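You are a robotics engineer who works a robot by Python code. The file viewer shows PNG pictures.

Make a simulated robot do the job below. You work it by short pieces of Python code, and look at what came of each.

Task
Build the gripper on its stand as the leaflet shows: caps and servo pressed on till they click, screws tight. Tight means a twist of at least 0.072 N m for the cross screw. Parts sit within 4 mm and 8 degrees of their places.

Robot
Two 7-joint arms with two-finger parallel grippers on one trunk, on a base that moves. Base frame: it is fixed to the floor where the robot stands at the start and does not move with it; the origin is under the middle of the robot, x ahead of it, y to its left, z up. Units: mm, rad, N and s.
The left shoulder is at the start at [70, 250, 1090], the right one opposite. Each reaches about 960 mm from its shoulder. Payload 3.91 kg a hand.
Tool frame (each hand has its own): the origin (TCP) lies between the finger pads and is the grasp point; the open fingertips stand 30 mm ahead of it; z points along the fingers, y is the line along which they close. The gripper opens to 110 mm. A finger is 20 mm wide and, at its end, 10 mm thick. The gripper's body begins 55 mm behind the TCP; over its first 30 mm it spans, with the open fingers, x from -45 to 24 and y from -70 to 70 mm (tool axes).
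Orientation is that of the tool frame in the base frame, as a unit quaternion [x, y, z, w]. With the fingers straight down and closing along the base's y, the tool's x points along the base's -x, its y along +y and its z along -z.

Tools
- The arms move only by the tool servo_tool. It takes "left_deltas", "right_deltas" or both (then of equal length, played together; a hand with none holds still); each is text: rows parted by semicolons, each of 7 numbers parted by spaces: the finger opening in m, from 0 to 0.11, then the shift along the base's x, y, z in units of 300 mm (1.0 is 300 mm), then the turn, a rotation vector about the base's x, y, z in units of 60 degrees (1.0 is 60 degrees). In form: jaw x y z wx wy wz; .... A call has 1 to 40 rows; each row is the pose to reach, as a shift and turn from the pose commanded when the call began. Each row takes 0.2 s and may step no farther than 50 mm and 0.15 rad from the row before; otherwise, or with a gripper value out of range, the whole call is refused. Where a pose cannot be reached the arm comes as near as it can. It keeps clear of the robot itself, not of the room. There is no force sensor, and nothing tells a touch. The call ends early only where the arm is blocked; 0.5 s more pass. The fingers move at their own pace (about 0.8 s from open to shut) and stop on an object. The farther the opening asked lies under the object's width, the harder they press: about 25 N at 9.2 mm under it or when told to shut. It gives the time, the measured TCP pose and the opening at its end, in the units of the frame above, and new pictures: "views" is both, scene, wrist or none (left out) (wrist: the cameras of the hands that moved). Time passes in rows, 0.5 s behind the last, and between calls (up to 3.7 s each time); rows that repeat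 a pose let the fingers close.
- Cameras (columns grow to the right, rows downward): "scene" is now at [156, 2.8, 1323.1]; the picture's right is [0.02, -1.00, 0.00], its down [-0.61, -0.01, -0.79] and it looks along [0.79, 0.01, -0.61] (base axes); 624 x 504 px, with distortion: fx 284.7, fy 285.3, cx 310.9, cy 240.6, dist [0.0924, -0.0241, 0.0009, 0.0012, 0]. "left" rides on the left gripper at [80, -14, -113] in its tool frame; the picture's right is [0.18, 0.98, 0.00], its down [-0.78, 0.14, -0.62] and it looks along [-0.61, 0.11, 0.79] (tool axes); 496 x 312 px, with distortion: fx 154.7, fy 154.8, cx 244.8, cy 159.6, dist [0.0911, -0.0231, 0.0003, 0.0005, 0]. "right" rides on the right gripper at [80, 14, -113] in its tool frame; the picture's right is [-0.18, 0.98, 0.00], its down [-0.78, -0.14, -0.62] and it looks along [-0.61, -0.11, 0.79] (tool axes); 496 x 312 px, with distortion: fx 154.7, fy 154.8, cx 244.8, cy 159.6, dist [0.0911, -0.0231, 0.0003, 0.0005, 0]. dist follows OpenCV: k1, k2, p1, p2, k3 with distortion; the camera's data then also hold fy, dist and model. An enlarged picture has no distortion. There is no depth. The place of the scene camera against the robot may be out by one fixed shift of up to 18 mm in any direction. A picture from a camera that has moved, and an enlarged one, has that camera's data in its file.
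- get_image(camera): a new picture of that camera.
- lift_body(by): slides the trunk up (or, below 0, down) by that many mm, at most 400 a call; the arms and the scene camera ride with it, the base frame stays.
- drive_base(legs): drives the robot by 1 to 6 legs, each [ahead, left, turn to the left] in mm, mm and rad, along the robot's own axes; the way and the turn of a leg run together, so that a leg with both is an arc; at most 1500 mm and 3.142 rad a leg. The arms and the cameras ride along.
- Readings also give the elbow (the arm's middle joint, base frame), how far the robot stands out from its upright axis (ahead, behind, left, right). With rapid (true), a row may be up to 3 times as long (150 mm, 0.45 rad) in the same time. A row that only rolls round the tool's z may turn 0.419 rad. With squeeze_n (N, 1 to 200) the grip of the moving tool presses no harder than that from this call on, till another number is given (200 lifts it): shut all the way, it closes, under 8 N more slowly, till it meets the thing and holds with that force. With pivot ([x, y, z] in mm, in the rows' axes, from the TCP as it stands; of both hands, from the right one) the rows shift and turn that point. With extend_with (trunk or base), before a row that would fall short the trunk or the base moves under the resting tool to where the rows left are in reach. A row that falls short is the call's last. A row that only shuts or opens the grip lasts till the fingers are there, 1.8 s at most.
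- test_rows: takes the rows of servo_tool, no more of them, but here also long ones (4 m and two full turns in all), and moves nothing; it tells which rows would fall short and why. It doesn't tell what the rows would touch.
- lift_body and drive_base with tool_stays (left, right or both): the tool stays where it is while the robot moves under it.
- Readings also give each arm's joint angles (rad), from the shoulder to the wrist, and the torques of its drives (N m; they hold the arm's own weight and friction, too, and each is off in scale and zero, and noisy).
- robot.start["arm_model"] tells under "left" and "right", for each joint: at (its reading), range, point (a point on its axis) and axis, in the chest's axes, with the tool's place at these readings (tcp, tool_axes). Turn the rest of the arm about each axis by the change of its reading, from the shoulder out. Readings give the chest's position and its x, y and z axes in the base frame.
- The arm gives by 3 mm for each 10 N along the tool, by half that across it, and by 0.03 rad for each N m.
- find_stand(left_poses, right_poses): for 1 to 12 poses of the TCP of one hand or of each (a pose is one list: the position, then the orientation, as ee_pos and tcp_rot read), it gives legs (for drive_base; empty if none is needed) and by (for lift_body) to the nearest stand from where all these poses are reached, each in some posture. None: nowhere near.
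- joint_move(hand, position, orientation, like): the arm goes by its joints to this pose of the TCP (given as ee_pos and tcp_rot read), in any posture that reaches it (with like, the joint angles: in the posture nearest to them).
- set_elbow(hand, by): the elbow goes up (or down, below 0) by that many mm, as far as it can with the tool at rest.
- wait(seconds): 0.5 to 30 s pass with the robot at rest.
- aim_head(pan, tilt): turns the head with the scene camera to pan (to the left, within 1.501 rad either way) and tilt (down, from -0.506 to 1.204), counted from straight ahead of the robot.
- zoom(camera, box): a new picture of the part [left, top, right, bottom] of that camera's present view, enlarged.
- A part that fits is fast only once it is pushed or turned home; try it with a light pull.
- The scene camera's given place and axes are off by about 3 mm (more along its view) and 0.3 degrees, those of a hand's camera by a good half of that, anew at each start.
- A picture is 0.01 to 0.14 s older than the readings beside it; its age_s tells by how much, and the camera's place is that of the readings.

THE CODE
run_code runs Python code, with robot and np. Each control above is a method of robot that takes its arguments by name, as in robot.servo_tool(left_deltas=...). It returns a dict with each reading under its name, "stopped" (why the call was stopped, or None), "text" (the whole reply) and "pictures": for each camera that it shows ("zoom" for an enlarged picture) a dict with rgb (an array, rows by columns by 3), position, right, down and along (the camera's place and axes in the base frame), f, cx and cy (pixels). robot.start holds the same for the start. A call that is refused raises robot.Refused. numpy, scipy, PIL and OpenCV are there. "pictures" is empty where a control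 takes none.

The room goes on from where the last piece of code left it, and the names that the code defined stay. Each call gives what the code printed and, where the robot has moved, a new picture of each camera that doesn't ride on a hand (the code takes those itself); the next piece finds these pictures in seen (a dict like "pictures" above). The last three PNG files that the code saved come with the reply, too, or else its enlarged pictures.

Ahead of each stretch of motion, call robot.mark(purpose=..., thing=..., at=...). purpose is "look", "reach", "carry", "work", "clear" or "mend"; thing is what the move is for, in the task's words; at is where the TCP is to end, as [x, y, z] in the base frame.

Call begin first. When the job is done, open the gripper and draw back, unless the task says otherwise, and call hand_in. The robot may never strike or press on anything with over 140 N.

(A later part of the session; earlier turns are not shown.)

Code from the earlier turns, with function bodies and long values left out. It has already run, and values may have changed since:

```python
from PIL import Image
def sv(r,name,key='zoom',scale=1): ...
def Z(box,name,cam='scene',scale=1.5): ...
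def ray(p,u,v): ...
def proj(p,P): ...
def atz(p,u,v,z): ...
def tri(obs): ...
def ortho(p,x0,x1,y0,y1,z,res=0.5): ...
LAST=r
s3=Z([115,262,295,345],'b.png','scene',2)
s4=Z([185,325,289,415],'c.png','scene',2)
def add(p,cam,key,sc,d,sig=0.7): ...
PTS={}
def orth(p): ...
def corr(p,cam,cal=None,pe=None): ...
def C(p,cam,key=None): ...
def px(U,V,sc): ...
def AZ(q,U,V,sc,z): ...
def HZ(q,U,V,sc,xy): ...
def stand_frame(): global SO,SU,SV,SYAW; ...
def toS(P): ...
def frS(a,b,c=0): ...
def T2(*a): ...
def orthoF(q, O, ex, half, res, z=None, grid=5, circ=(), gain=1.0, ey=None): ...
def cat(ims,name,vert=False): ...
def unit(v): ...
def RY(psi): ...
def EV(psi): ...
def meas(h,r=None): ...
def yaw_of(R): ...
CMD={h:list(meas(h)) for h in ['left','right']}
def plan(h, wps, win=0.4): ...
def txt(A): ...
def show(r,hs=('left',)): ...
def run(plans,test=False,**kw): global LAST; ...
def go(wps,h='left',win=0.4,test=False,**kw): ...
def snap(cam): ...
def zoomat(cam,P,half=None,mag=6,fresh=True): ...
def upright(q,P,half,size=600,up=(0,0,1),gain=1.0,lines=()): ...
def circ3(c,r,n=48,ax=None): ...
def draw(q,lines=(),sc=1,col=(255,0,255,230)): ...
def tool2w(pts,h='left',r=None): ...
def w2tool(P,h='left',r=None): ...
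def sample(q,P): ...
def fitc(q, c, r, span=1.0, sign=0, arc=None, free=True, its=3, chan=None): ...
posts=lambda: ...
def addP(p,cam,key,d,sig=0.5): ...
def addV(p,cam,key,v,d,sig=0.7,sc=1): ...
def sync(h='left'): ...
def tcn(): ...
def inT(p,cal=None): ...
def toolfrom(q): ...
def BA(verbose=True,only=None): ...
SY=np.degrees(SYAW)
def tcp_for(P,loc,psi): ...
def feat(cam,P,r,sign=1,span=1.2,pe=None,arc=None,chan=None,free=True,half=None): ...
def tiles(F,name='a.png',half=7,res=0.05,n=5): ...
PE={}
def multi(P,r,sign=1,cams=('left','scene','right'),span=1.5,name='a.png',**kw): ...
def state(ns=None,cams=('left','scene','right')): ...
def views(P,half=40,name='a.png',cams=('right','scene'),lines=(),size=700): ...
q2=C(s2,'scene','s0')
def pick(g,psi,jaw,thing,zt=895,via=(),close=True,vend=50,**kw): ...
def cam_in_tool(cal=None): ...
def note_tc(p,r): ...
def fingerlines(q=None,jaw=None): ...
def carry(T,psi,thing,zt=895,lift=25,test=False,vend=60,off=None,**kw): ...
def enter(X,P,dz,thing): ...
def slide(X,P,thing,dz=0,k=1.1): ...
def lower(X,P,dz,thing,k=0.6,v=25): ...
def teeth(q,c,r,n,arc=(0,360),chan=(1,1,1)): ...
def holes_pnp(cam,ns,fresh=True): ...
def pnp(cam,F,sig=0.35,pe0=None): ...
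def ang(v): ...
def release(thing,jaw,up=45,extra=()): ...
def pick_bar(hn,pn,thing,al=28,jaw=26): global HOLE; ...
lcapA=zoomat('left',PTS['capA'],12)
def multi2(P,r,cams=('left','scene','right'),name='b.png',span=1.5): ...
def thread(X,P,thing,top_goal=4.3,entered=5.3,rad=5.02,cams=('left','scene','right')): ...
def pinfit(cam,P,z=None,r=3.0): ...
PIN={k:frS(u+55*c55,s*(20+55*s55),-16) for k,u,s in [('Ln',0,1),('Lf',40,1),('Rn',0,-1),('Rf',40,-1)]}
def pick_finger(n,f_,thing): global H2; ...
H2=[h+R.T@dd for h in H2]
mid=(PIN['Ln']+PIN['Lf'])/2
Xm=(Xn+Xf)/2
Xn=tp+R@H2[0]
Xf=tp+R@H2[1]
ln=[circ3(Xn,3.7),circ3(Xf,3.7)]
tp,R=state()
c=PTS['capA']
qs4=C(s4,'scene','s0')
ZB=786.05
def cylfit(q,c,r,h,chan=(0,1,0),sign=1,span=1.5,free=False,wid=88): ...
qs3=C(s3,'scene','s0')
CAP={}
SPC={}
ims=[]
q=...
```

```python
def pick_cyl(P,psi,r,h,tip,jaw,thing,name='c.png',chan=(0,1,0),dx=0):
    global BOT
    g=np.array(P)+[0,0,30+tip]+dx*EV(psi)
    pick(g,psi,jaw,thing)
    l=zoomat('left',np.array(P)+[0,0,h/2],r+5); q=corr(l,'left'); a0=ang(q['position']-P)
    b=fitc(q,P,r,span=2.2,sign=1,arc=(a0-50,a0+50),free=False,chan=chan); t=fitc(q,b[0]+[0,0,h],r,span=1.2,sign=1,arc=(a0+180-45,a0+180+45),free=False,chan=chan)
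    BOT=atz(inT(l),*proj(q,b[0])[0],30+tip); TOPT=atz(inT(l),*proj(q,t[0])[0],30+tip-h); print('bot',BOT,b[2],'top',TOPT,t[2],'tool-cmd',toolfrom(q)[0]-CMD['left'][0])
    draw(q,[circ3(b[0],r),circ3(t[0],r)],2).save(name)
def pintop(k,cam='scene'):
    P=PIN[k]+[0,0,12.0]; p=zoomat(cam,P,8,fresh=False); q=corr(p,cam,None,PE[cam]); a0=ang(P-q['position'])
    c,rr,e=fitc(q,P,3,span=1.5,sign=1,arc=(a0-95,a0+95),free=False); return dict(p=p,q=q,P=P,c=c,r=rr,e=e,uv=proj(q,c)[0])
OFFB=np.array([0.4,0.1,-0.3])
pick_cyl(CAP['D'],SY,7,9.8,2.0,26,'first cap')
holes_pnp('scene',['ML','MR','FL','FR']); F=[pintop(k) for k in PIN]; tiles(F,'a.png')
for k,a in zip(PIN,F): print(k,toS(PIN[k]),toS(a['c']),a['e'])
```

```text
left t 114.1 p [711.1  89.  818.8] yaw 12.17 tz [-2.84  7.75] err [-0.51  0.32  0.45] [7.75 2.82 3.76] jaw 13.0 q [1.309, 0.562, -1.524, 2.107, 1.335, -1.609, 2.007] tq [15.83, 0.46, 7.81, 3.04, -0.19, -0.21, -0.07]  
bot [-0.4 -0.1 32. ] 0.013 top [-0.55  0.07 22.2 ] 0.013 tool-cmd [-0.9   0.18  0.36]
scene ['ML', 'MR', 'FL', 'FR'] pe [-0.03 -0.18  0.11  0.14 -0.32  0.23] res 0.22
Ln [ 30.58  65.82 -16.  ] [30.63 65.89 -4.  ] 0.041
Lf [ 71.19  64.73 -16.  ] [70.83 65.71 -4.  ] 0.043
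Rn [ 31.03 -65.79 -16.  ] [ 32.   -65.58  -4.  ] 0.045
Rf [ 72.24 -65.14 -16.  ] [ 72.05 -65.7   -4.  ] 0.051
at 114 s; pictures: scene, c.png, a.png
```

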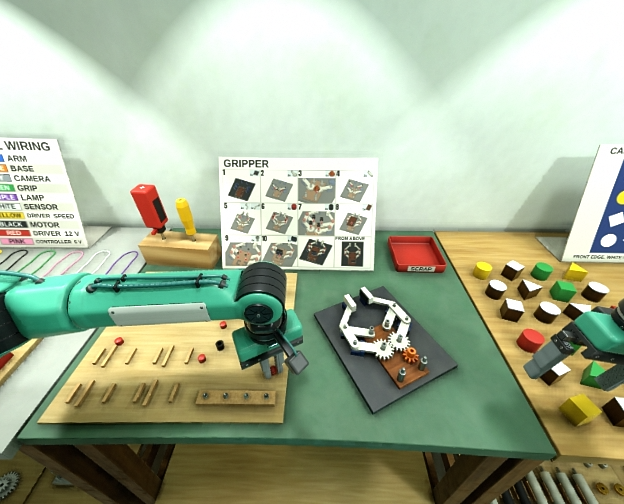

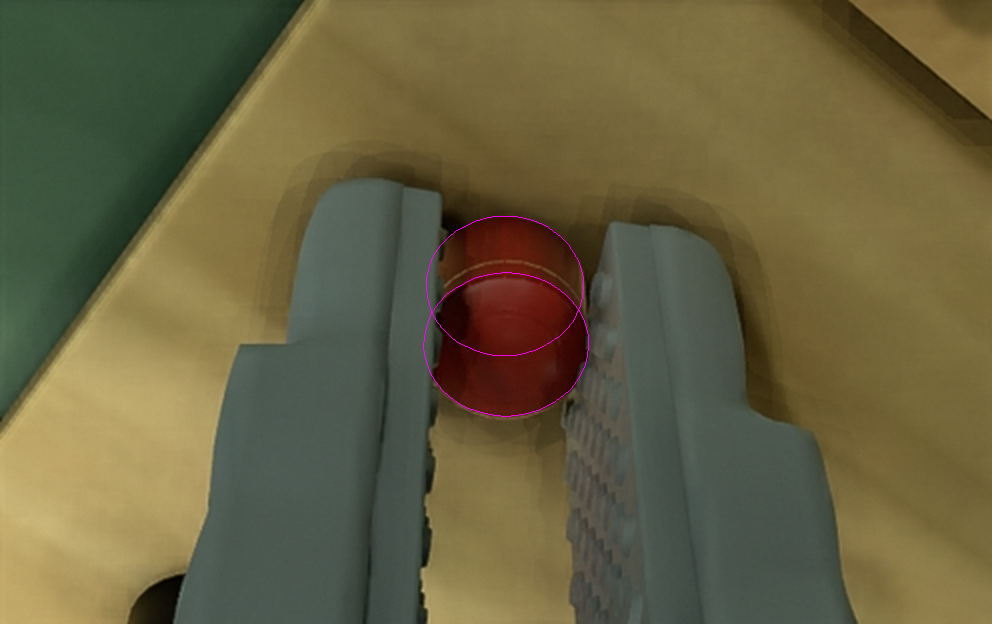

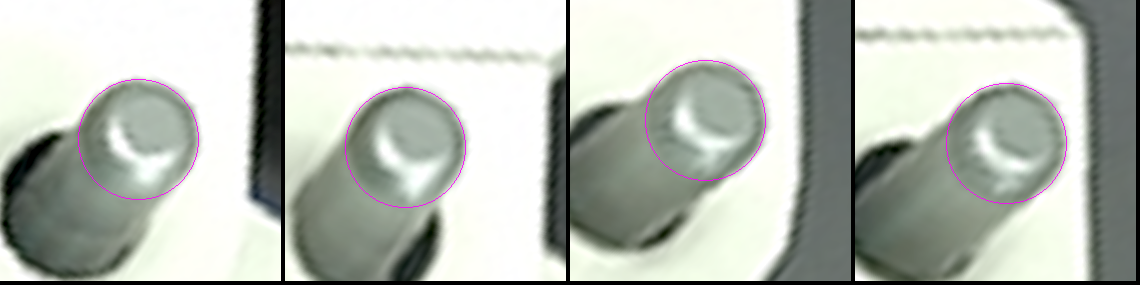

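```python
for k,a in zip(list(PIN),F): PIN[k]=np.r_[a['c'][:2],PIN[k][2]]
OFFS=np.array([0.5,0.4,0.5])
def cyl_lines(B,r,h,R=None):
    ax=np.array([0,0,1.]) if R is None else -R[:,2]
    return [circ3(B,r),circ3(B+h*ax,r)]
k='Ln'; T=tcp_for(PIN[k]+[0,0,16],BOT,SY); r=carry(T,SY,'first cap',zt=885)
VIS=dict(left=['ML','MR','FL','FR'],scene=['ML','MR','FL'],right=['ML','MR','FL','FR'])
tp,R=state(); X=tp+R@BOT; print(toS(X),toS(PIN[k]))
ln=cyl_lines(X,7,9.8)+[circ3(PIN[k]+[0,0,12],3),circ3(PIN[k]+[0,0,6],3)]
views(X,20,lines=ln,cams=('right','scene','left'),size=520)
```

```text
left t 116.4 p [713.4 -78.7 857.2] yaw 12.29 tz [-0.21  1.99] err [ 0.59  0.28 -1.26] [1.99 0.21 5.75] jaw 13.0 q [1.408, 0.14, -1.497, 1.721, 1.417, -1.646, 2.042] tq [18.08, -1.14, 8.81, 2.09, -0.19, -0.17, -0.04]  
left ['ML', 'MR', 'FL', 'FR'] pe [ 0.46 -0.08 -1.06  0.63 -1.    1.94] res 0.14
scene ['ML', 'MR', 'FL'] pe [-0.07 -0.18 -0.17  0.41 -0.24  0.56] res 0.23
right ['ML', 'MR', 'FL', 'FR'] pe [ 0.26  0.07  0.06  1.59  0.08 -0.86] res 0.2
tool [713.13 -79.27 858.84] -cmd [ 0.32 -0.29  0.38] yaw 12.07 [-1.97  6.05]
[30.29 65.46 -0.12] [ 30.63  65.89 -16.  ]
at 116 s; pictures: scene, a.png
```

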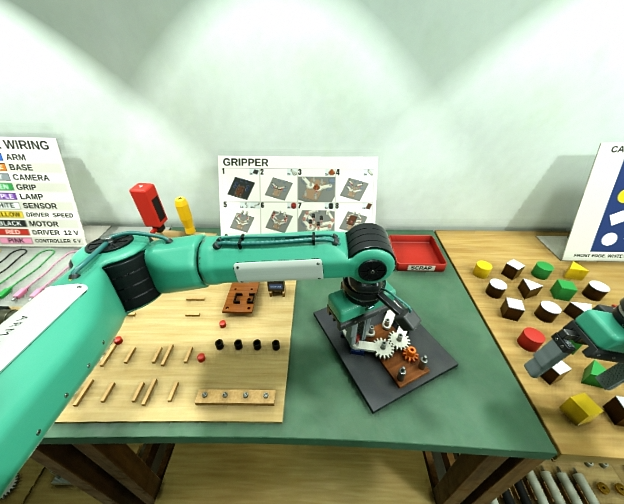

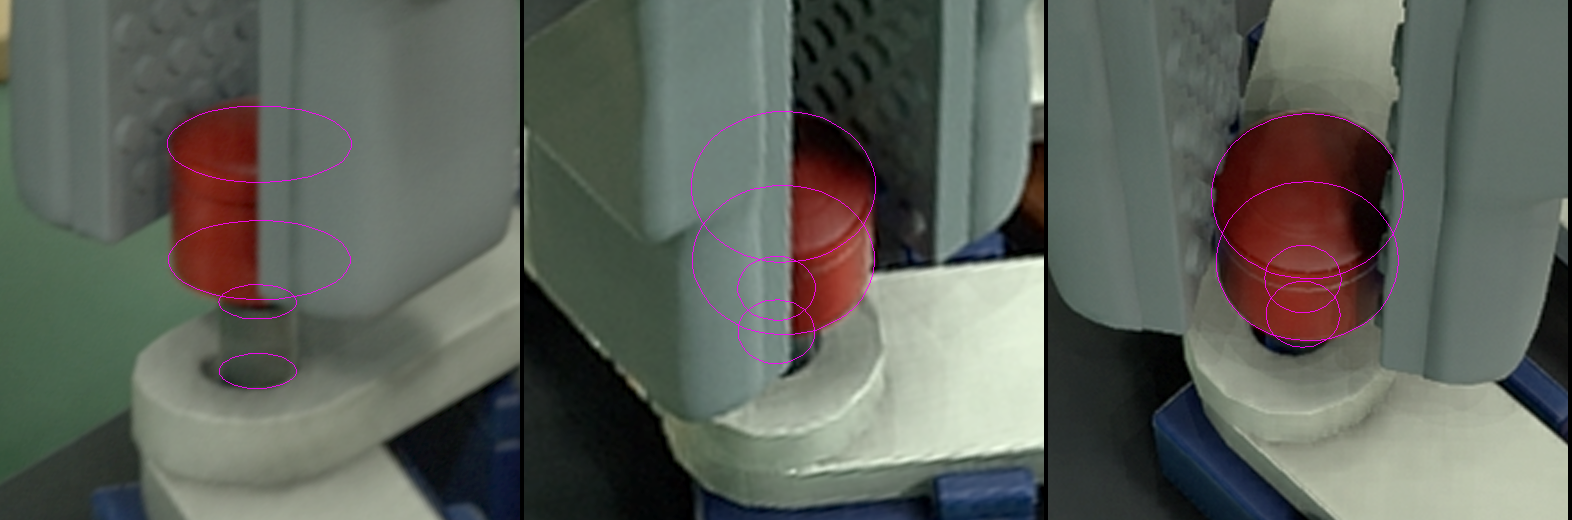

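```python
r=enter(X,PIN[k],-11.0,'first cap')
tp,R=state(); X=tp+R@BOT; print(toS(X))
ln=cyl_lines(X,7,9.8)
views(X,20,lines=ln,cams=('right','scene','left'),size=520)
```

```text
left t 118.0 p [713.1 -77.7 848.4] yaw 12.29 tz [1.99 0.21] err [0.05 0.79 0.94] [ 0.21 -1.99  5.75] jaw 13.0 q [1.395, 0.141, -1.506, 1.721, 1.4, -1.635, 2.042] tq [16.32, -1.24, 7.08, 2.37, 0.32, -0.28, -0.14]  
left ['ML', 'MR', 'FL', 'FR'] pe [-0.63  0.54 -0.5   0.06 -1.    1.28] res 0.13
scene ['ML', 'MR', 'FL'] pe [-0.1  -0.21 -0.21  0.46 -0.26  0.53] res 0.25
right ['ML', 'MR', 'FL', 'FR'] pe [ 0.18  0.19  0.26  1.75  0.44 -1.13] res 0.29
tool [712.91 -78.67 849.68] -cmd [-0.14 -0.18  2.22] yaw 12.08 [0.69 3.07]
[30.26 65.97 -9.28]
at 118 s; pictures: scene, a.png
```

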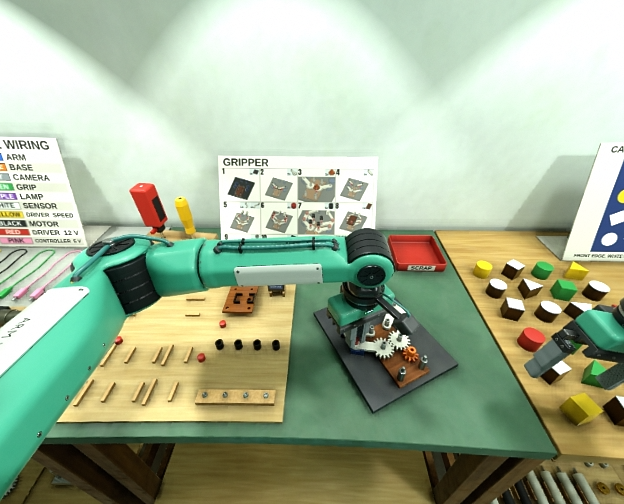

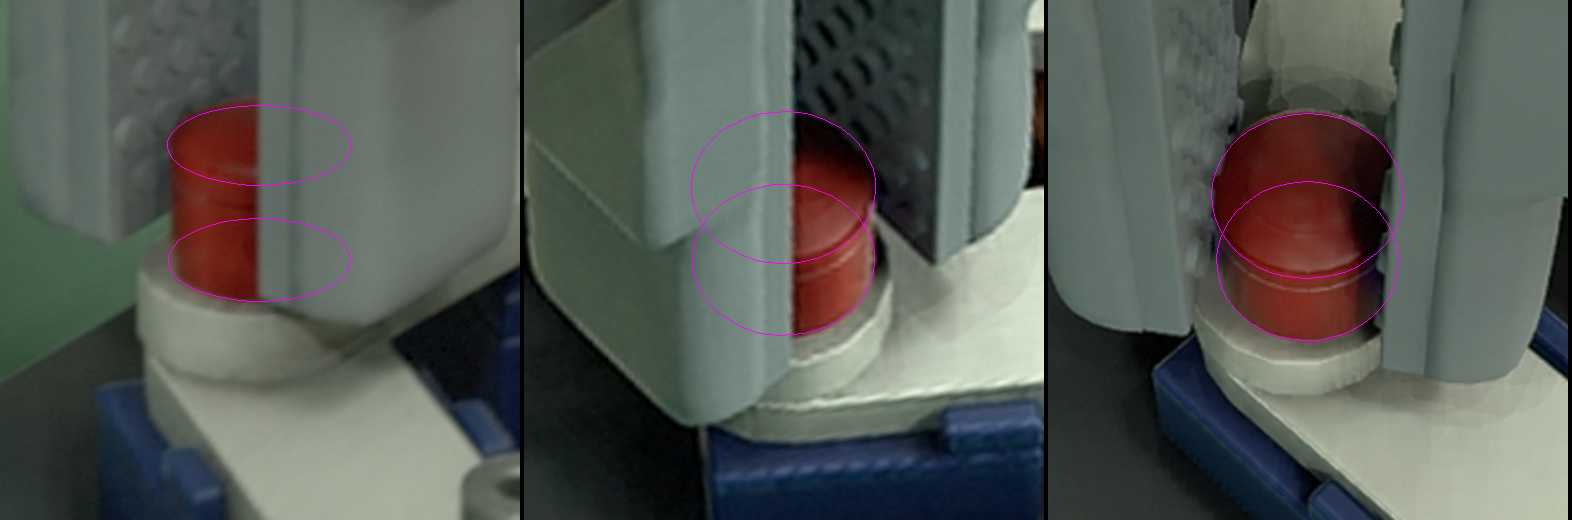

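```python
robot.mark(purpose='work',thing='first cap, pressed home',at=(CMD['left'][0]+[0,0,-1]).tolist())
r=go([dict(d=[0,0,-7],v=15)],win=0.2)
tp,R=state(); X=tp+R@BOT; print(toS(X))
ln=cyl_lines(X,7,9.8)
views(X,20,lines=ln,cams=('right','scene','left'),size=520)
```

```text
left t 119.3 p [714.5 -78.1 847.6] yaw 12.06 tz [1.99 0.21] err [1.45 0.39 7.14] [ 0.21 -1.99  1.77] jaw 13.2 q [1.391, 0.141, -1.508, 1.716, 1.396, -1.632, 2.035] tq [13.15, -0.29, 3.5, 2.37, -0.08, 0.2, -0.13]  
drop FL
left ['ML', 'MR'] pe [-0.13  0.6  -0.49 -0.49 -1.3   1.83] res 0.15
scene ['ML', 'MR', 'FL'] pe [-0.03 -0.17 -0.09  0.42 -0.39  0.75] res 0.25
right ['ML', 'MR', 'FL', 'FR'] pe [ 0.31  0.13  0.2   1.53  0.06 -1.04] res 0.36
tool [713.47 -78.93 847.51] -cmd [ 0.42 -0.44  7.05] yaw 12.03 [2.18 2.44]
[ 30.8   65.58 -11.45]
at 120 s; pictures: scene, a.png
```

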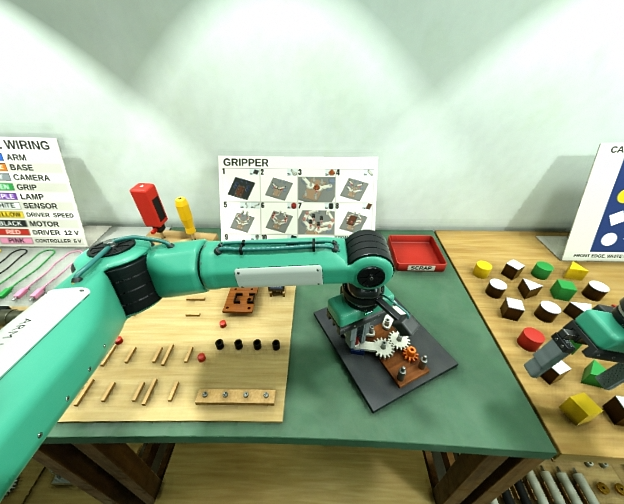

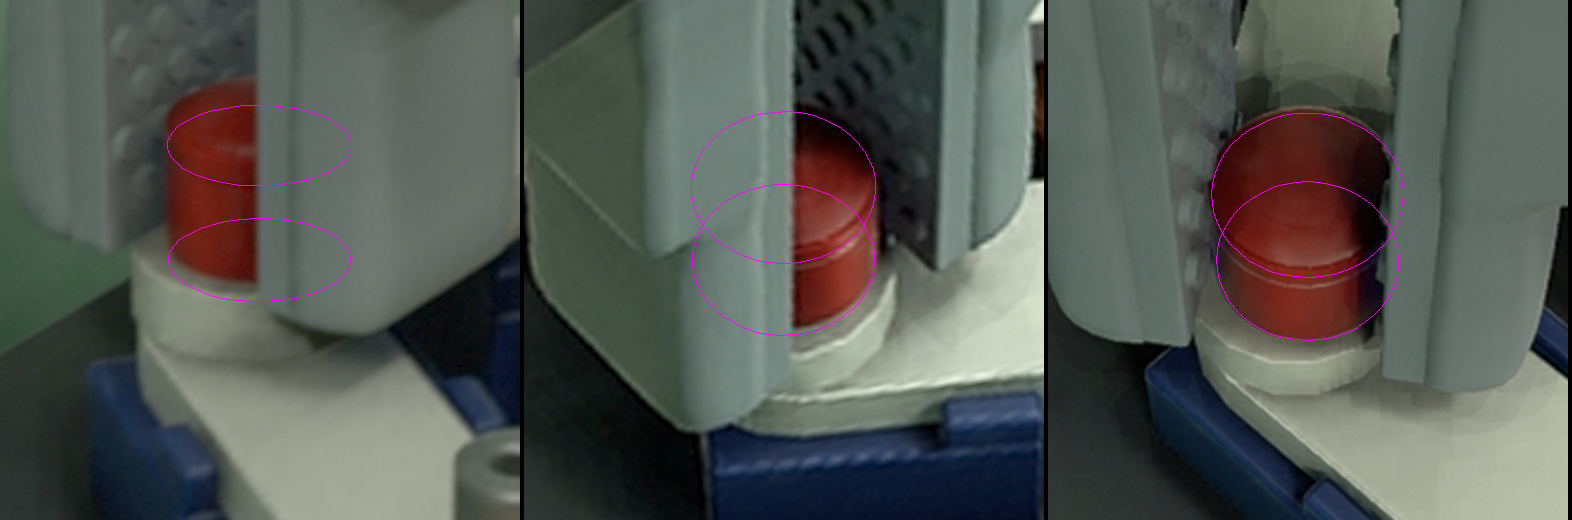

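```python
def fixview(P,half,cam='right',size=520,gain=1.5):
    p=zoomat(cam,P,half*0.8); return draw(upright(corr(p,cam,None,PE.get(cam)),P,half,size,gain=gain))
Pv=PIN['Ln']+[0,0,6]
A=fixview(Pv,20)
robot.mark(purpose='work',thing='first cap, light pull',at=(CMD['left'][0]+[0,0,9]).tolist())
r=go([dict(d=[0,0,9.3],v=15)],win=0.2)
tp,R=state(); print(toS(tp+R@BOT))
cat([A,fixview(Pv,20)],'a.png')
```

```text
left t 121.0 p [712.8 -78.7 849.1] yaw 12.17 tz [3.77 2.41] err [-0.25 -0.21 -0.66] [ 2.41 -3.77  3.76] jaw 13.0 q [1.393, 0.141, -1.506, 1.723, 1.396, -1.637, 2.042] tq [18.42, -1.14, 8.24, 3.62, 0.41, -0.41, -0.1]  
left ['ML', 'MR', 'FL'] pe [ 0.12  1.15 -1.21 -0.69 -0.76  1.56] res 0.21
scene ['ML', 'MR', 'FL'] pe [-0.13 -0.22 -0.26  0.49 -0.24  0.46] res 0.25
right ['ML', 'MR', 'FL'] pe [ 0.15  0.08  0.07  1.16  0.17 -1.21] res 0.3
tool [713.21 -78.93 849.03] -cmd [ 0.16 -0.44 -0.73] yaw 12.08 [3.78 2.44]
[30.59 65.62 -9.93]
at 121 s; pictures: scene, a.png
```

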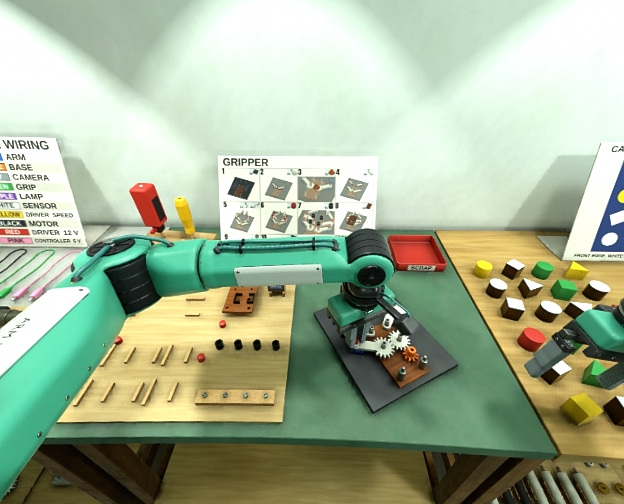

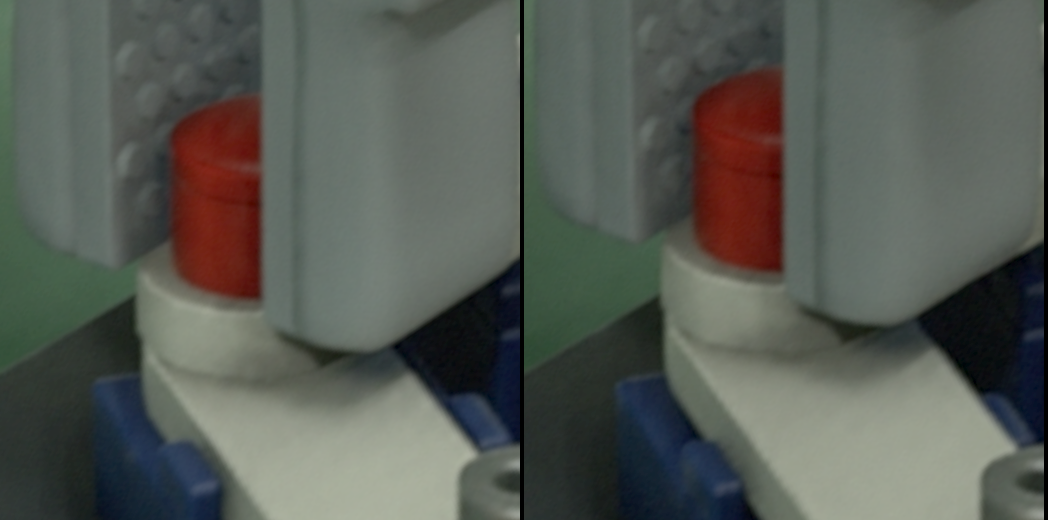

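```python
def setdown_release(thing,dz,jaw,up=40):
    robot.mark(purpose='clear',thing=thing,at=(CMD['left'][0]+[0,0,up+dz]).tolist())
    return go([dict(d=[0,0,dz],v=12,hold=0.2),dict(jaw=jaw,hold=0.3),dict(d=[0,0,up],v=100)],win=0.2)
r=setdown_release('first cap',-2.4,22)
tp,R=state()
def capfit(k,cams=('right','left')):
    ob=[];ims=[]
    for cam in cams:
        P=PIN[k]+[0,0,6.1]; p=zoomat(cam,P+[0,0,3],14,fresh=False); q=corr(p,cam,None,PE[cam]); a0=ang(q['position']-P)
        b=fitc(q,P,7,span=1.5,sign=1,arc=(a0-85,a0+85),free=False,chan=(0,1,0)); ob.append((q,*proj(q,b[0])[0])); ims.append(draw(upright(q,P+[0,0,2],16,520,gain=1.4),[circ3(b[0],7)]))
    X,e=tri(ob); print(k,'cap bottom',toS(X),e); cat(ims,'a.png'); return X
capfit('Ln',('right','left','scene'))
```

```text
left t 123.3 p [713.6 -76.3 887.2] yaw 12.05 tz [-0.63  5.96] err [ 0.55  2.19 -0.16] [5.96 0.62 1.56] jaw 22.0 q [1.452, 0.141, -1.464, 1.731, 1.466, -1.681, 2.049] tq [18.01, -0.98, 9.21, 2.03, -0.06, -0.29, -0.1]  
left ['ML', 'MR', 'FL', 'FR'] pe [ 0.5   0.35 -0.54  0.29  0.5   0.84] res 0.13
scene ['ML', 'MR', 'FL'] pe [-0.1  -0.19 -0.22  0.4  -0.3   0.64] res 0.27
right ['ML', 'MR', 'FL', 'FR'] pe [ 0.37  0.06  0.37  1.75 -0.12 -1.12] res 0.26
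tool [713.45 -77.33 887.93] -cmd [0.4  1.16 0.57] yaw 12.02 [1.51 5.31]
Ln cap bottom [30.47 65.62 -9.47] [0.09, 0.07, 0.06]
at 123 s; pictures: scene, a.png
```

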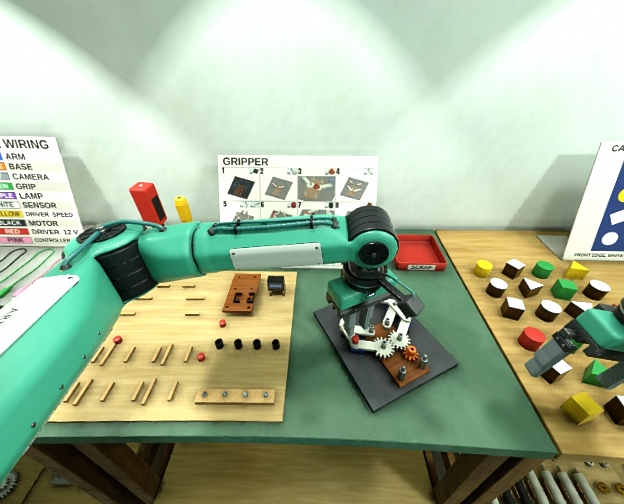

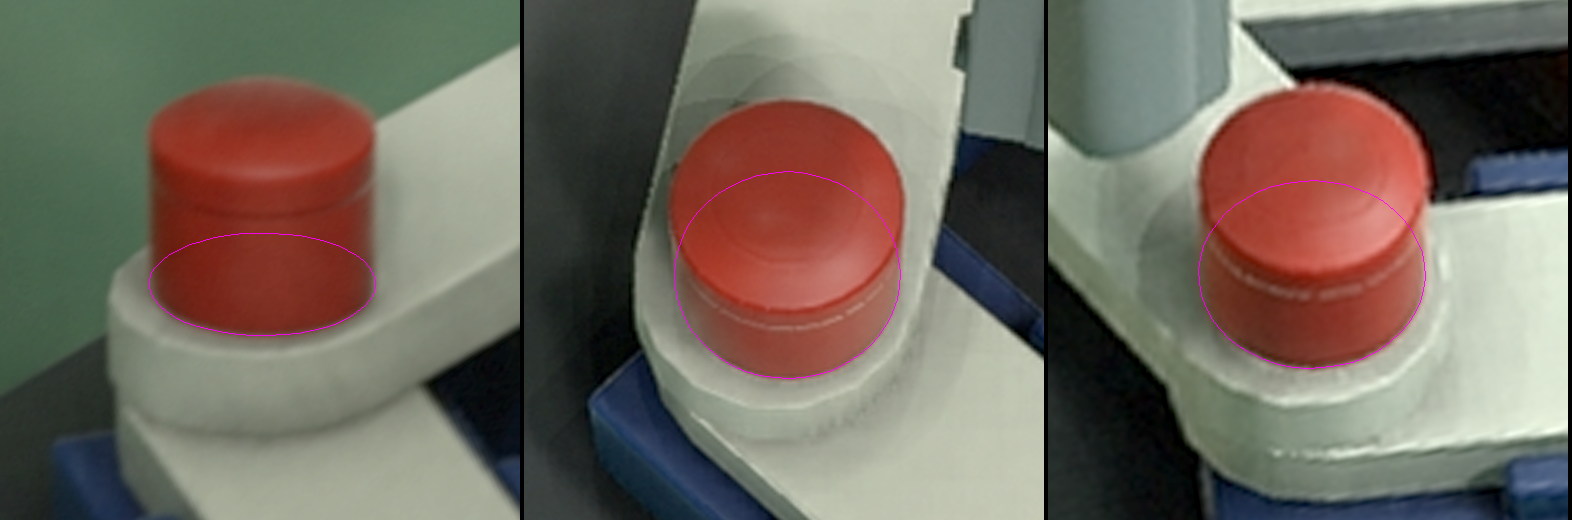

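```python
def cap_fetch(n,k,thing,psi=None,dx=0,vis=None):
    global VIS,X
    pick_cyl(CAP[n],SY if psi is None else psi,7,9.8,3.6,24,thing,dx=dx)
    holes_pnp('scene',['ML','MR','FL','FR']); a=pintop(k); print(k,toS(PIN[k]),toS(a['c']),a['e']); PIN[k]=np.r_[a['c'][:2],PIN[k][2]]
    if not 12<LAST['left_gripper_width']<14.5: print('GRIP?'); return
    T=tcp_for(PIN[k]+[0,0,16],BOT,SY); r=carry(T,SY,thing,zt=888)
    VIS=dict(left=['ML','MR','FL','FR'],scene=['ML','MR','FL'],right=['ML','MR','FL','FR'])
    tp,R=state(); X=tp+R@BOT; print(toS(X),toS(PIN[k]))
    ln=cyl_lines(X,7,9.8)+[circ3(PIN[k]+[0,0,12],3),circ3(PIN[k]+[0,0,6],3)]
    views(X,20,lines=ln,cams=('right','scene','left'),size=520)
cap_fetch('B','Lf','second cap')
```

```text
left t 127.4 p [773.6 223.9 819.7] yaw 12.06 tz [-2.62  5.76] err [ 1.56  1.04 -0.25] [5.76 2.62 1.77] jaw 12.9 q [1.281, 0.937, -1.464, 2.143, 1.358, -1.56, 1.67] tq [13.93, 1.91, 7.7, 3.4, -0.09, -0.27, -0.09]  
bot [ 0.02  0.05 33.6 ] 0.018 top [-0.28  0.21 23.8 ] 0.013 tool-cmd [1.34 0.25 0.11]
scene ['ML', 'MR', 'FL', 'FR'] pe [-0.07 -0.26  0.03  0.32 -0.15  0.84] res 0.3
Lf [ 70.83  65.71 -16.  ] [70.96 65.62 -4.  ] 0.027
left t 130.4 p [754.4 -69.8 859.5] yaw 12.17 tz [-2.41  3.77] err [ 1.64  1.14 -0.56] [3.77 2.41 3.76] jaw 12.9 q [1.401, 0.175, -1.477, 1.655, 1.41, -1.651, 1.937] tq [18.37, -0.83, 8.27, 2.5, -0.21, -0.16, -0.07]  
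left ['ML', 'FL'] pe [-0.51  1.51 -1.47 -0.67 -0.31 -1.33] res 0.13
scene ['ML', 'MR', 'FL'] pe [-0.05 -0.14  0.03  0.22 -0.3   0.18] res 0.2
right ['MR', 'FR'] pe [ 0.22 -0.08  0.24  0.86  0.22 -1.11] res 0.23
tool [752.81 -70.28 860.77] -cmd [0.05 0.66 0.71] yaw 12.02 [-1.47  5.79]
[70.57 66.17  0.21] [ 70.96  65.62 -16.  ]
at 130 s; pictures: scene, c.png, a.png
```

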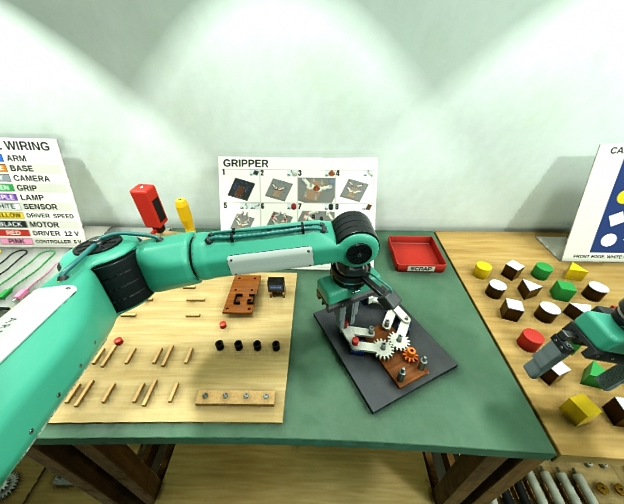

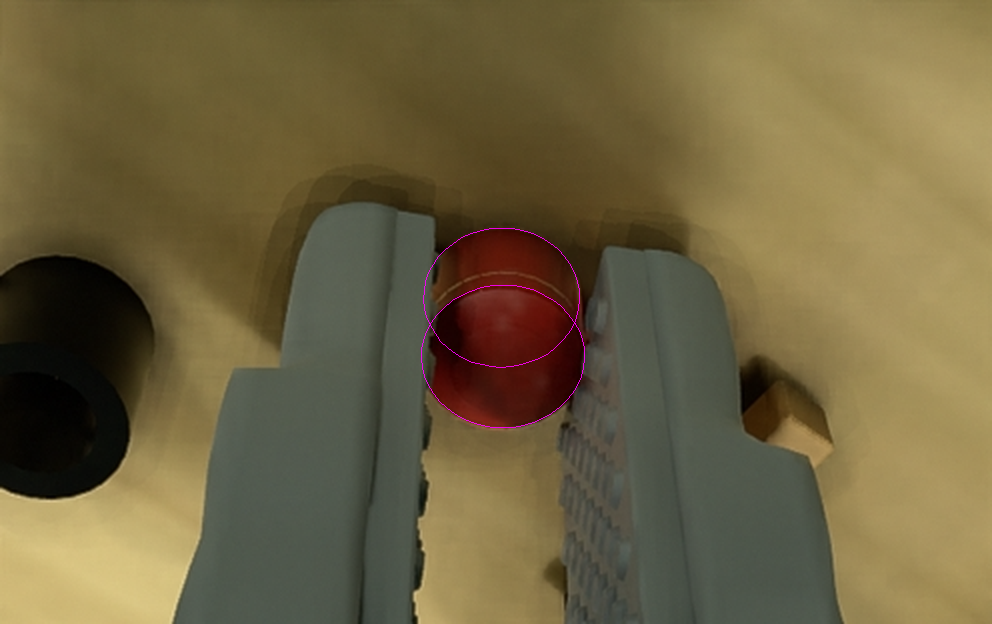

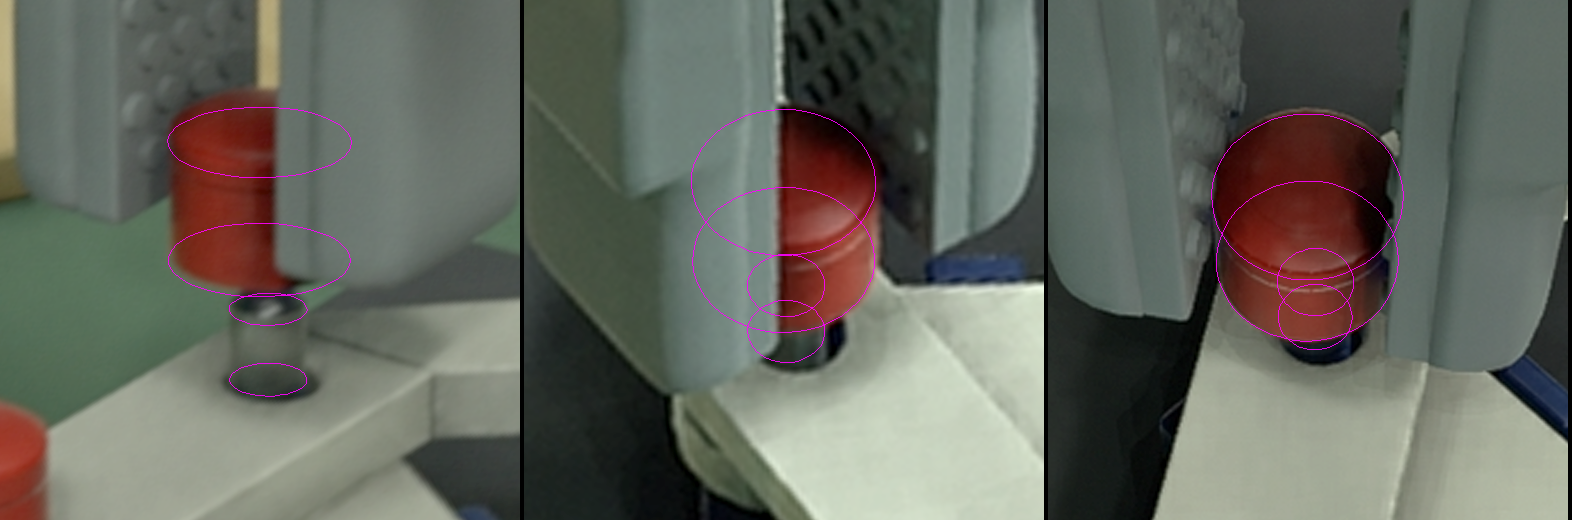

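```python
def cap_press(X,k,thing,press=7.0,pull=1.8):
    d=PIN[k]-X; dz=-9.5-toS(X)[2]; Pv=PIN[k]+[0,0,4]
    cams=('right','scene'); A=[fixview(Pv,22,c,420) for c in cams]
    robot.mark(purpose='work',thing=thing+', pressed home',at=(CMD['left'][0]+[d[0],d[1],dz]).tolist())
    go([dict(d=[d[0],d[1],-2],v=8),dict(d=[0,0,dz+2],v=14),dict(d=[0,0,-press],v=15)],win=0.2)
    B=[fixview(Pv,22,c,420) for c in cams]
    robot.mark(purpose='work',thing=thing+', light pull',at=(CMD['left'][0]+[0,0,press+pull]).tolist())
    go([dict(d=[0,0,press+pull],v=18)],win=0.2)
    Cc=[fixview(Pv,22,c,420) for c in cams]
    cat([cat([A[i],B[i],Cc[i]],None) for i in range(2)],'a.png',True)
cap_press(X+[-0.25,0,0.45],'Lf','second cap')
```

```text
left t 132.2 p [753.1 -70.6 849.5] yaw 12.17 tz [-0.21  1.99] err [-0.41  0.8   6.6 ] [1.99 0.21 3.76] jaw 12.9 q [1.386, 0.173, -1.487, 1.644, 1.391, -1.637, 1.929] tq [13.46, -0.71, 3.85, 1.54, -0.44, 0.24, -0.1]  
left t 133.3 p [753.6 -72.3 851.3] yaw 12.17 tz [-2.63  5.76] err [ 0.09 -0.9  -0.4 ] [5.76 2.62 3.76] jaw 12.9 q [1.389, 0.173, -1.482, 1.646, 1.396, -1.644, 1.932] tq [19.76, -0.36, 8.64, 3.03, -0.09, -0.4, -0.03]
at 133 s; pictures: scene, a.png
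```

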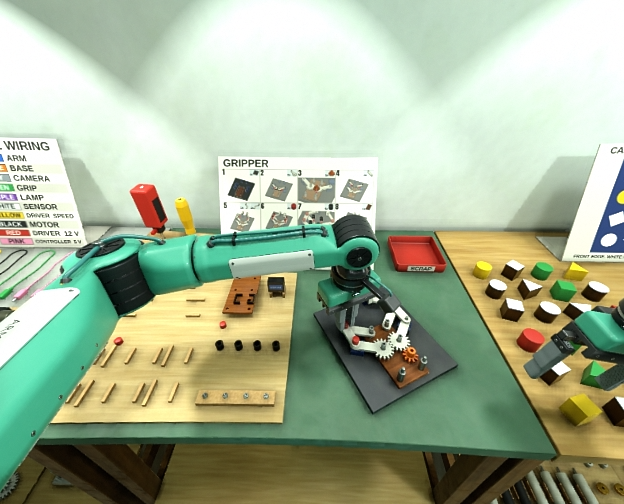

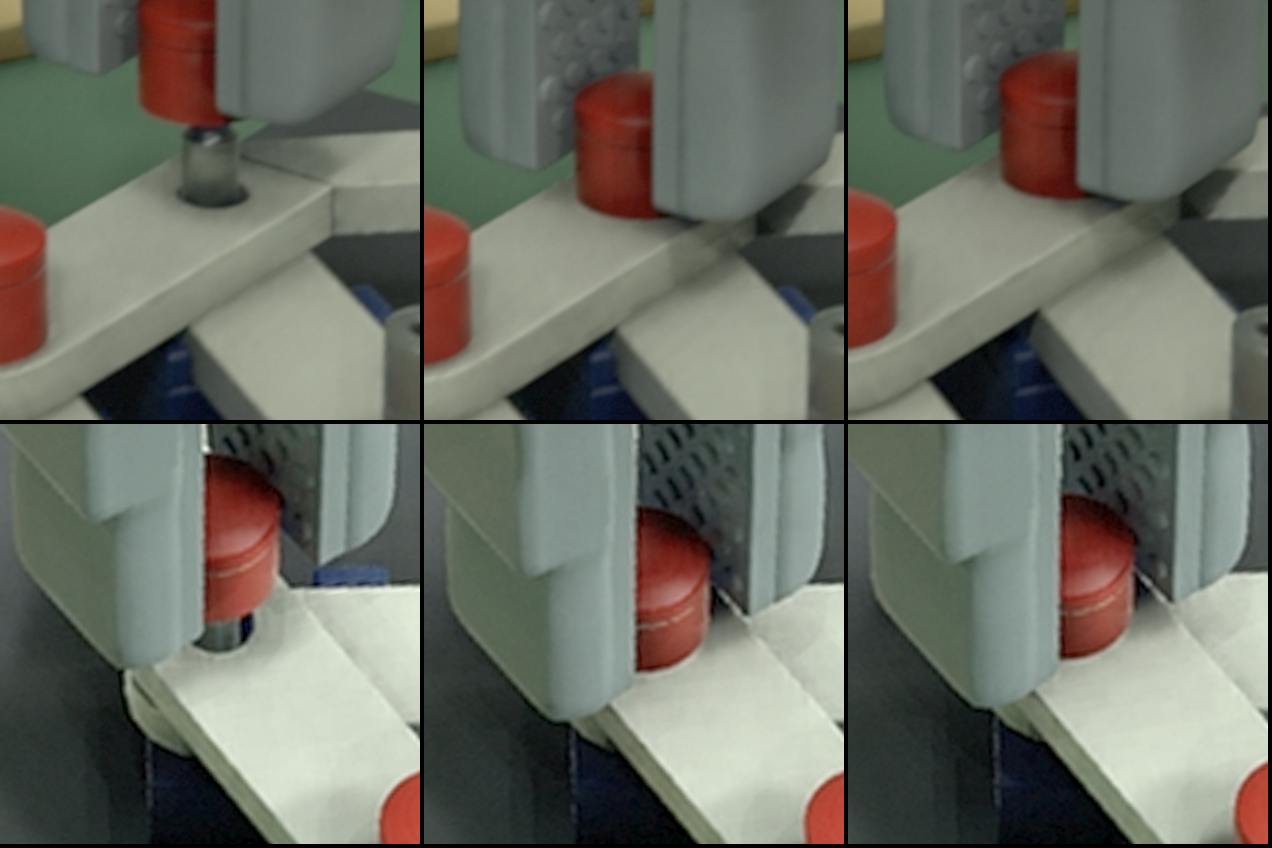

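```python
r=setdown_release('second cap',-2.4,22)
tp,R=state(); capfit('Lf',('right','left')); Image.open('a.png').save('b.png')
cap_fetch('C','Rf','third cap')
```

```text
left t 135.2 p [753.6 -71.7 888.3] yaw 12.17 tz [-2.84  7.75] err [ 0.09 -0.3  -1.  ] [7.75 2.82 3.76] jaw 22.3 q [1.45, 0.168, -1.454, 1.649, 1.461, -1.681, 1.941] tq [18.96, -0.52, 8.8, 2.54, -0.21, -0.33, -0.05]  
left ['ML', 'MR', 'FL', 'FR'] pe [ 0.67  0.49 -0.59  0.27 -1.06  1.66] res 0.26
scene ['ML', 'MR', 'FL'] pe [-0.04 -0.16  0.01  0.26 -0.32  0.15] res 0.2
right ['ML', 'MR'] pe [-0.22 -0.22 -0.22  1.1   0.43  0.32] res 0.13
tool [753.98 -72.43 889.51] -cmd [ 0.47 -1.03  0.21] yaw 12.05 [-4.23  7.63]
Lf cap bottom [70.79 64.91 -9.03] [0.19, 0.19]
left t 139.1 p [843.1 183.4 819.8] yaw 12.17 tz [3.55 4.4 ] err [ 0.67  0.61 -0.15] [ 4.4  -3.56  3.76] jaw 12.9 q [1.318, 0.796, -1.457, 1.902, 1.375, -1.566, 1.567] tq [16.45, 0.75, 8.35, 2.85, -0.24, -0.21, -0.11]  
bot [-0.61  0.02 33.6 ] 0.015 top [-0.87  0.19 23.8 ] 0.013 tool-cmd [ 0.86  1.37 -0.3 ]
scene ['ML', 'MR', 'FL', 'FR'] pe [-0.04 -0.24 -0.07  0.39 -0.11  0.8 ] res 0.33
Rf [ 72.05 -65.7  -16.  ] [ 72.04 -65.77  -4.  ] 0.023
left t 142.4 p [ 779.7 -200.7  859.4] yaw 12.17 tz [5.54 4.62] err [-0.72 -1.33 -0.66] [ 4.6  -5.55  3.76] jaw 12.9 q [1.431, -0.159, -1.482, 1.141, 1.393, -1.614, 1.763] tq [19.71, -1.08, 7.58, 3.12, -0.2, -0.11, -0.03]  
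left ['ML', 'MR', 'FL', 'FR'] pe [-0.13  0.13 -0.89  1.05  0.25  3.31] res 0.21
scene ['ML', 'MR', 'FL'] pe [-0.09 -0.16  0.01  0.36 -0.36  0.34] res 0.16
right ['ML', 'MR', 'FL', 'FR'] pe [ 0.34  0.06  0.49  1.17  0.62 -1.19] res 0.24
tool [ 780.26 -200.56  859.85] -cmd [-0.16 -1.19 -0.21] yaw 11.93 [3.2  7.17]
[ 71.21 -66.97  -0.7 ] [ 72.04 -65.77 -16.  ]
at 142 s; pictures: scene, b.png, c.png, a.png
```

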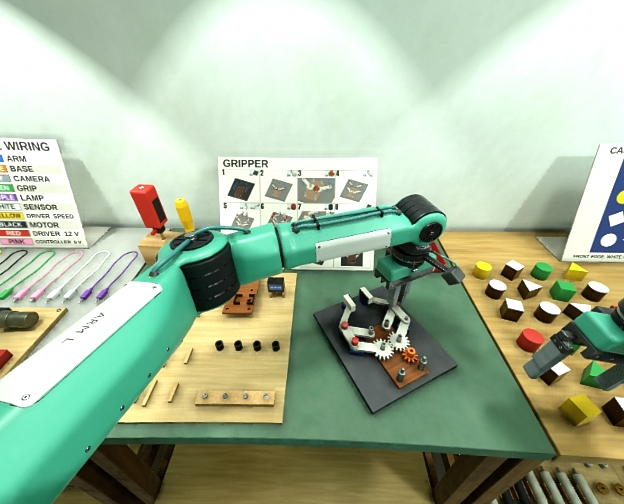

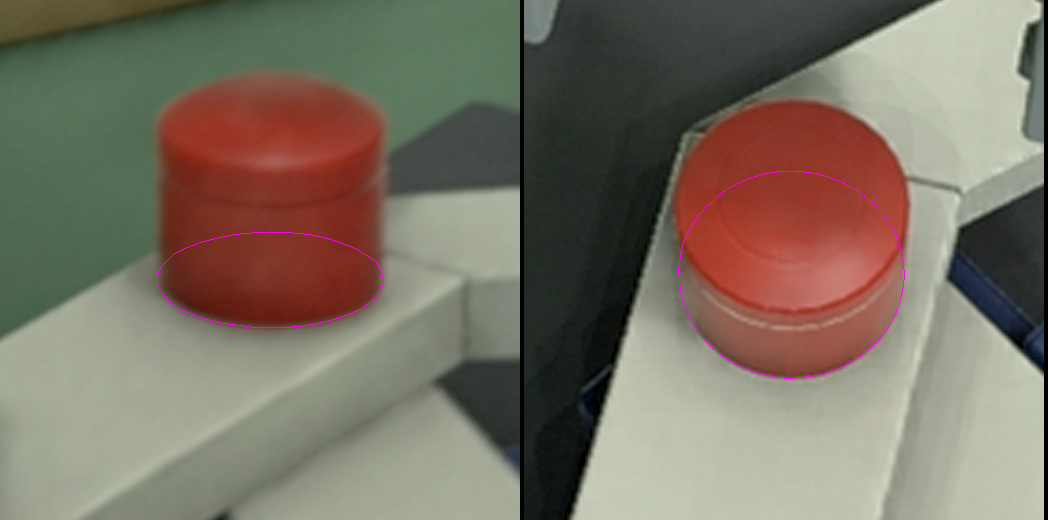

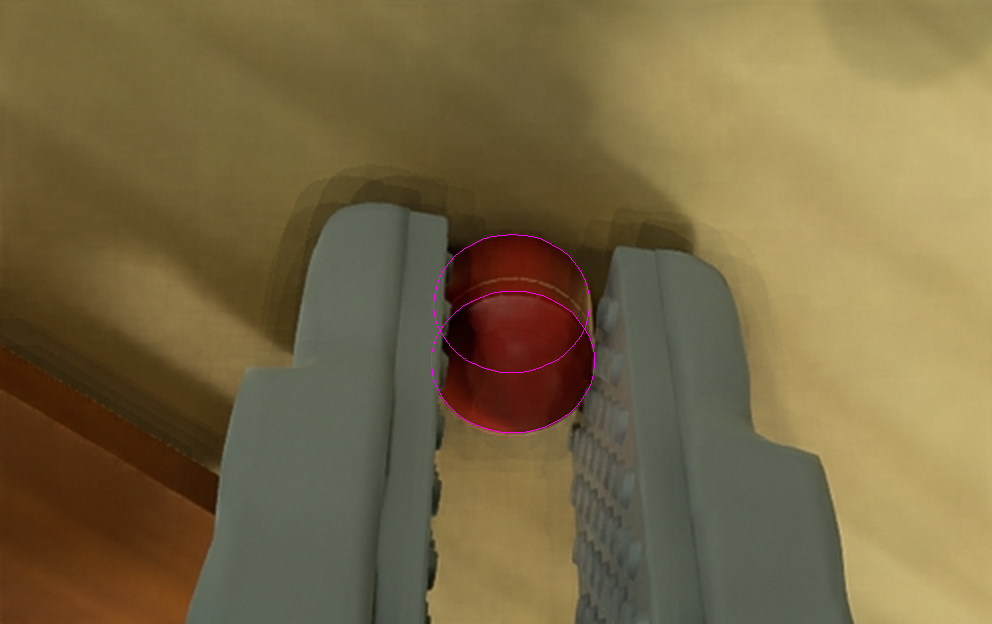

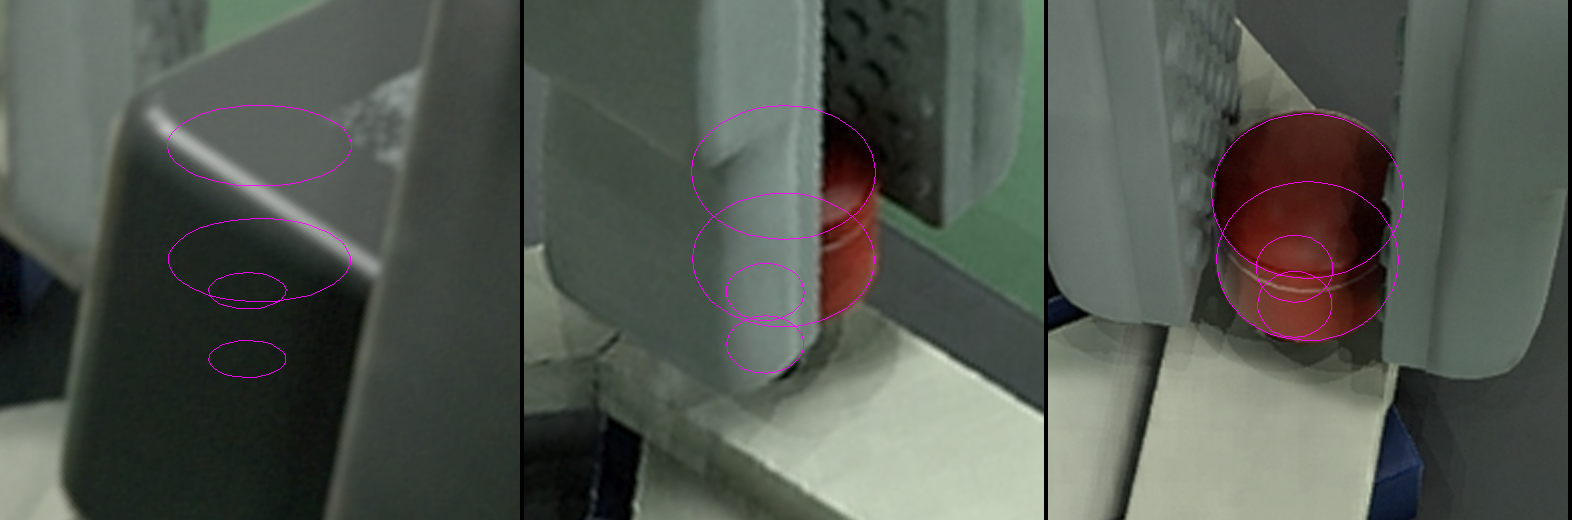

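```python
def cap_press(X,k,thing,press=7.5,pull=1.8,cams=('left','scene')):
    d=PIN[k]-X; dz=-9.5-toS(X)[2]; Pv=PIN[k]+[0,0,4]
    A=[fixview(Pv,25,c,420) for c in cams]
    robot.mark(purpose='work',thing=thing+', pressed home',at=(CMD['left'][0]+[d[0],d[1],dz]).tolist())
    go([dict(d=[d[0],d[1],-1.2],v=7),dict(d=[0,0,dz+1.2],v=14),dict(d=[0,0,-press],v=15)],win=0.2)
    tp,R=state(cams=('left','scene')); print('pressed',toS(tp+R@BOT))
    B=[fixview(Pv,25,c,420) for c in cams]
    robot.mark(purpose='work',thing=thing+', light pull',at=(CMD['left'][0]+[0,0,press+pull]).tolist())
    go([dict(d=[0,0,press+pull],v=18)],win=0.2)
    tp,R=state(cams=('left','scene')); print('pulled',toS(tp+R@BOT))
    Cc=[fixview(Pv,25,c,420) for c in cams]
    cat([cat([A[i],B[i],Cc[i]],None) for i in range(2)],'a.png',True)
cap_press(X+[-0.15,0,0.3],'Rf','third cap')
```

```text
left t 144.2 p [ 781.2 -198.1  849.7] yaw 12.17 tz [5.76 2.63] err [ 0.07 -0.08  6.24] [ 2.62 -5.76  3.76] jaw 12.9 q [1.414, -0.155, -1.487, 1.143, 1.379, -1.602, 1.759] tq [14.53, -1.56, 4.21, 1.9, 0.03, -0.1, -0.08]  
left ['ML', 'MR', 'FL', 'FR'] pe [-0.35  0.14 -0.85  0.2   0.58  2.73] res 0.25
scene ['ML', 'MR', 'FL'] pe [-0.03 -0.15 -0.05  0.36 -0.3   0.17] res 0.16
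tool [ 780.41 -198.44  850.39] -cmd [-0.72 -0.42  6.93] yaw 11.94 [3.55 5.43]
pressed [ 71.8  -64.99 -10.16]
left t 145.4 p [ 780.1 -198.8  851.8] yaw 12.17 tz [3.55 4.4 ] err [-1.03 -0.78 -0.96] [ 4.4  -3.56  3.76] jaw 12.9 q [1.417, -0.155, -1.484, 1.145, 1.382, -1.609, 1.761] tq [19.9, -1.18, 7.61, 3.17, -0.26, -0.15, -0.12]  
left ['MR', 'FR'] pe [-0.21  0.94  0.39 -0.69 -0.89  1.02] res 0.07
scene ['ML', 'MR', 'FL'] pe [-0.07 -0.17 -0.07  0.4  -0.34  0.25] res 0.17
tool [ 781.12 -198.53  852.83] -cmd [-0.01 -0.51  0.06] yaw 12.03 [1.88 6.49]
pulled [ 72.42 -65.19  -7.73]
at 145 s; pictures: scene, a.png
```

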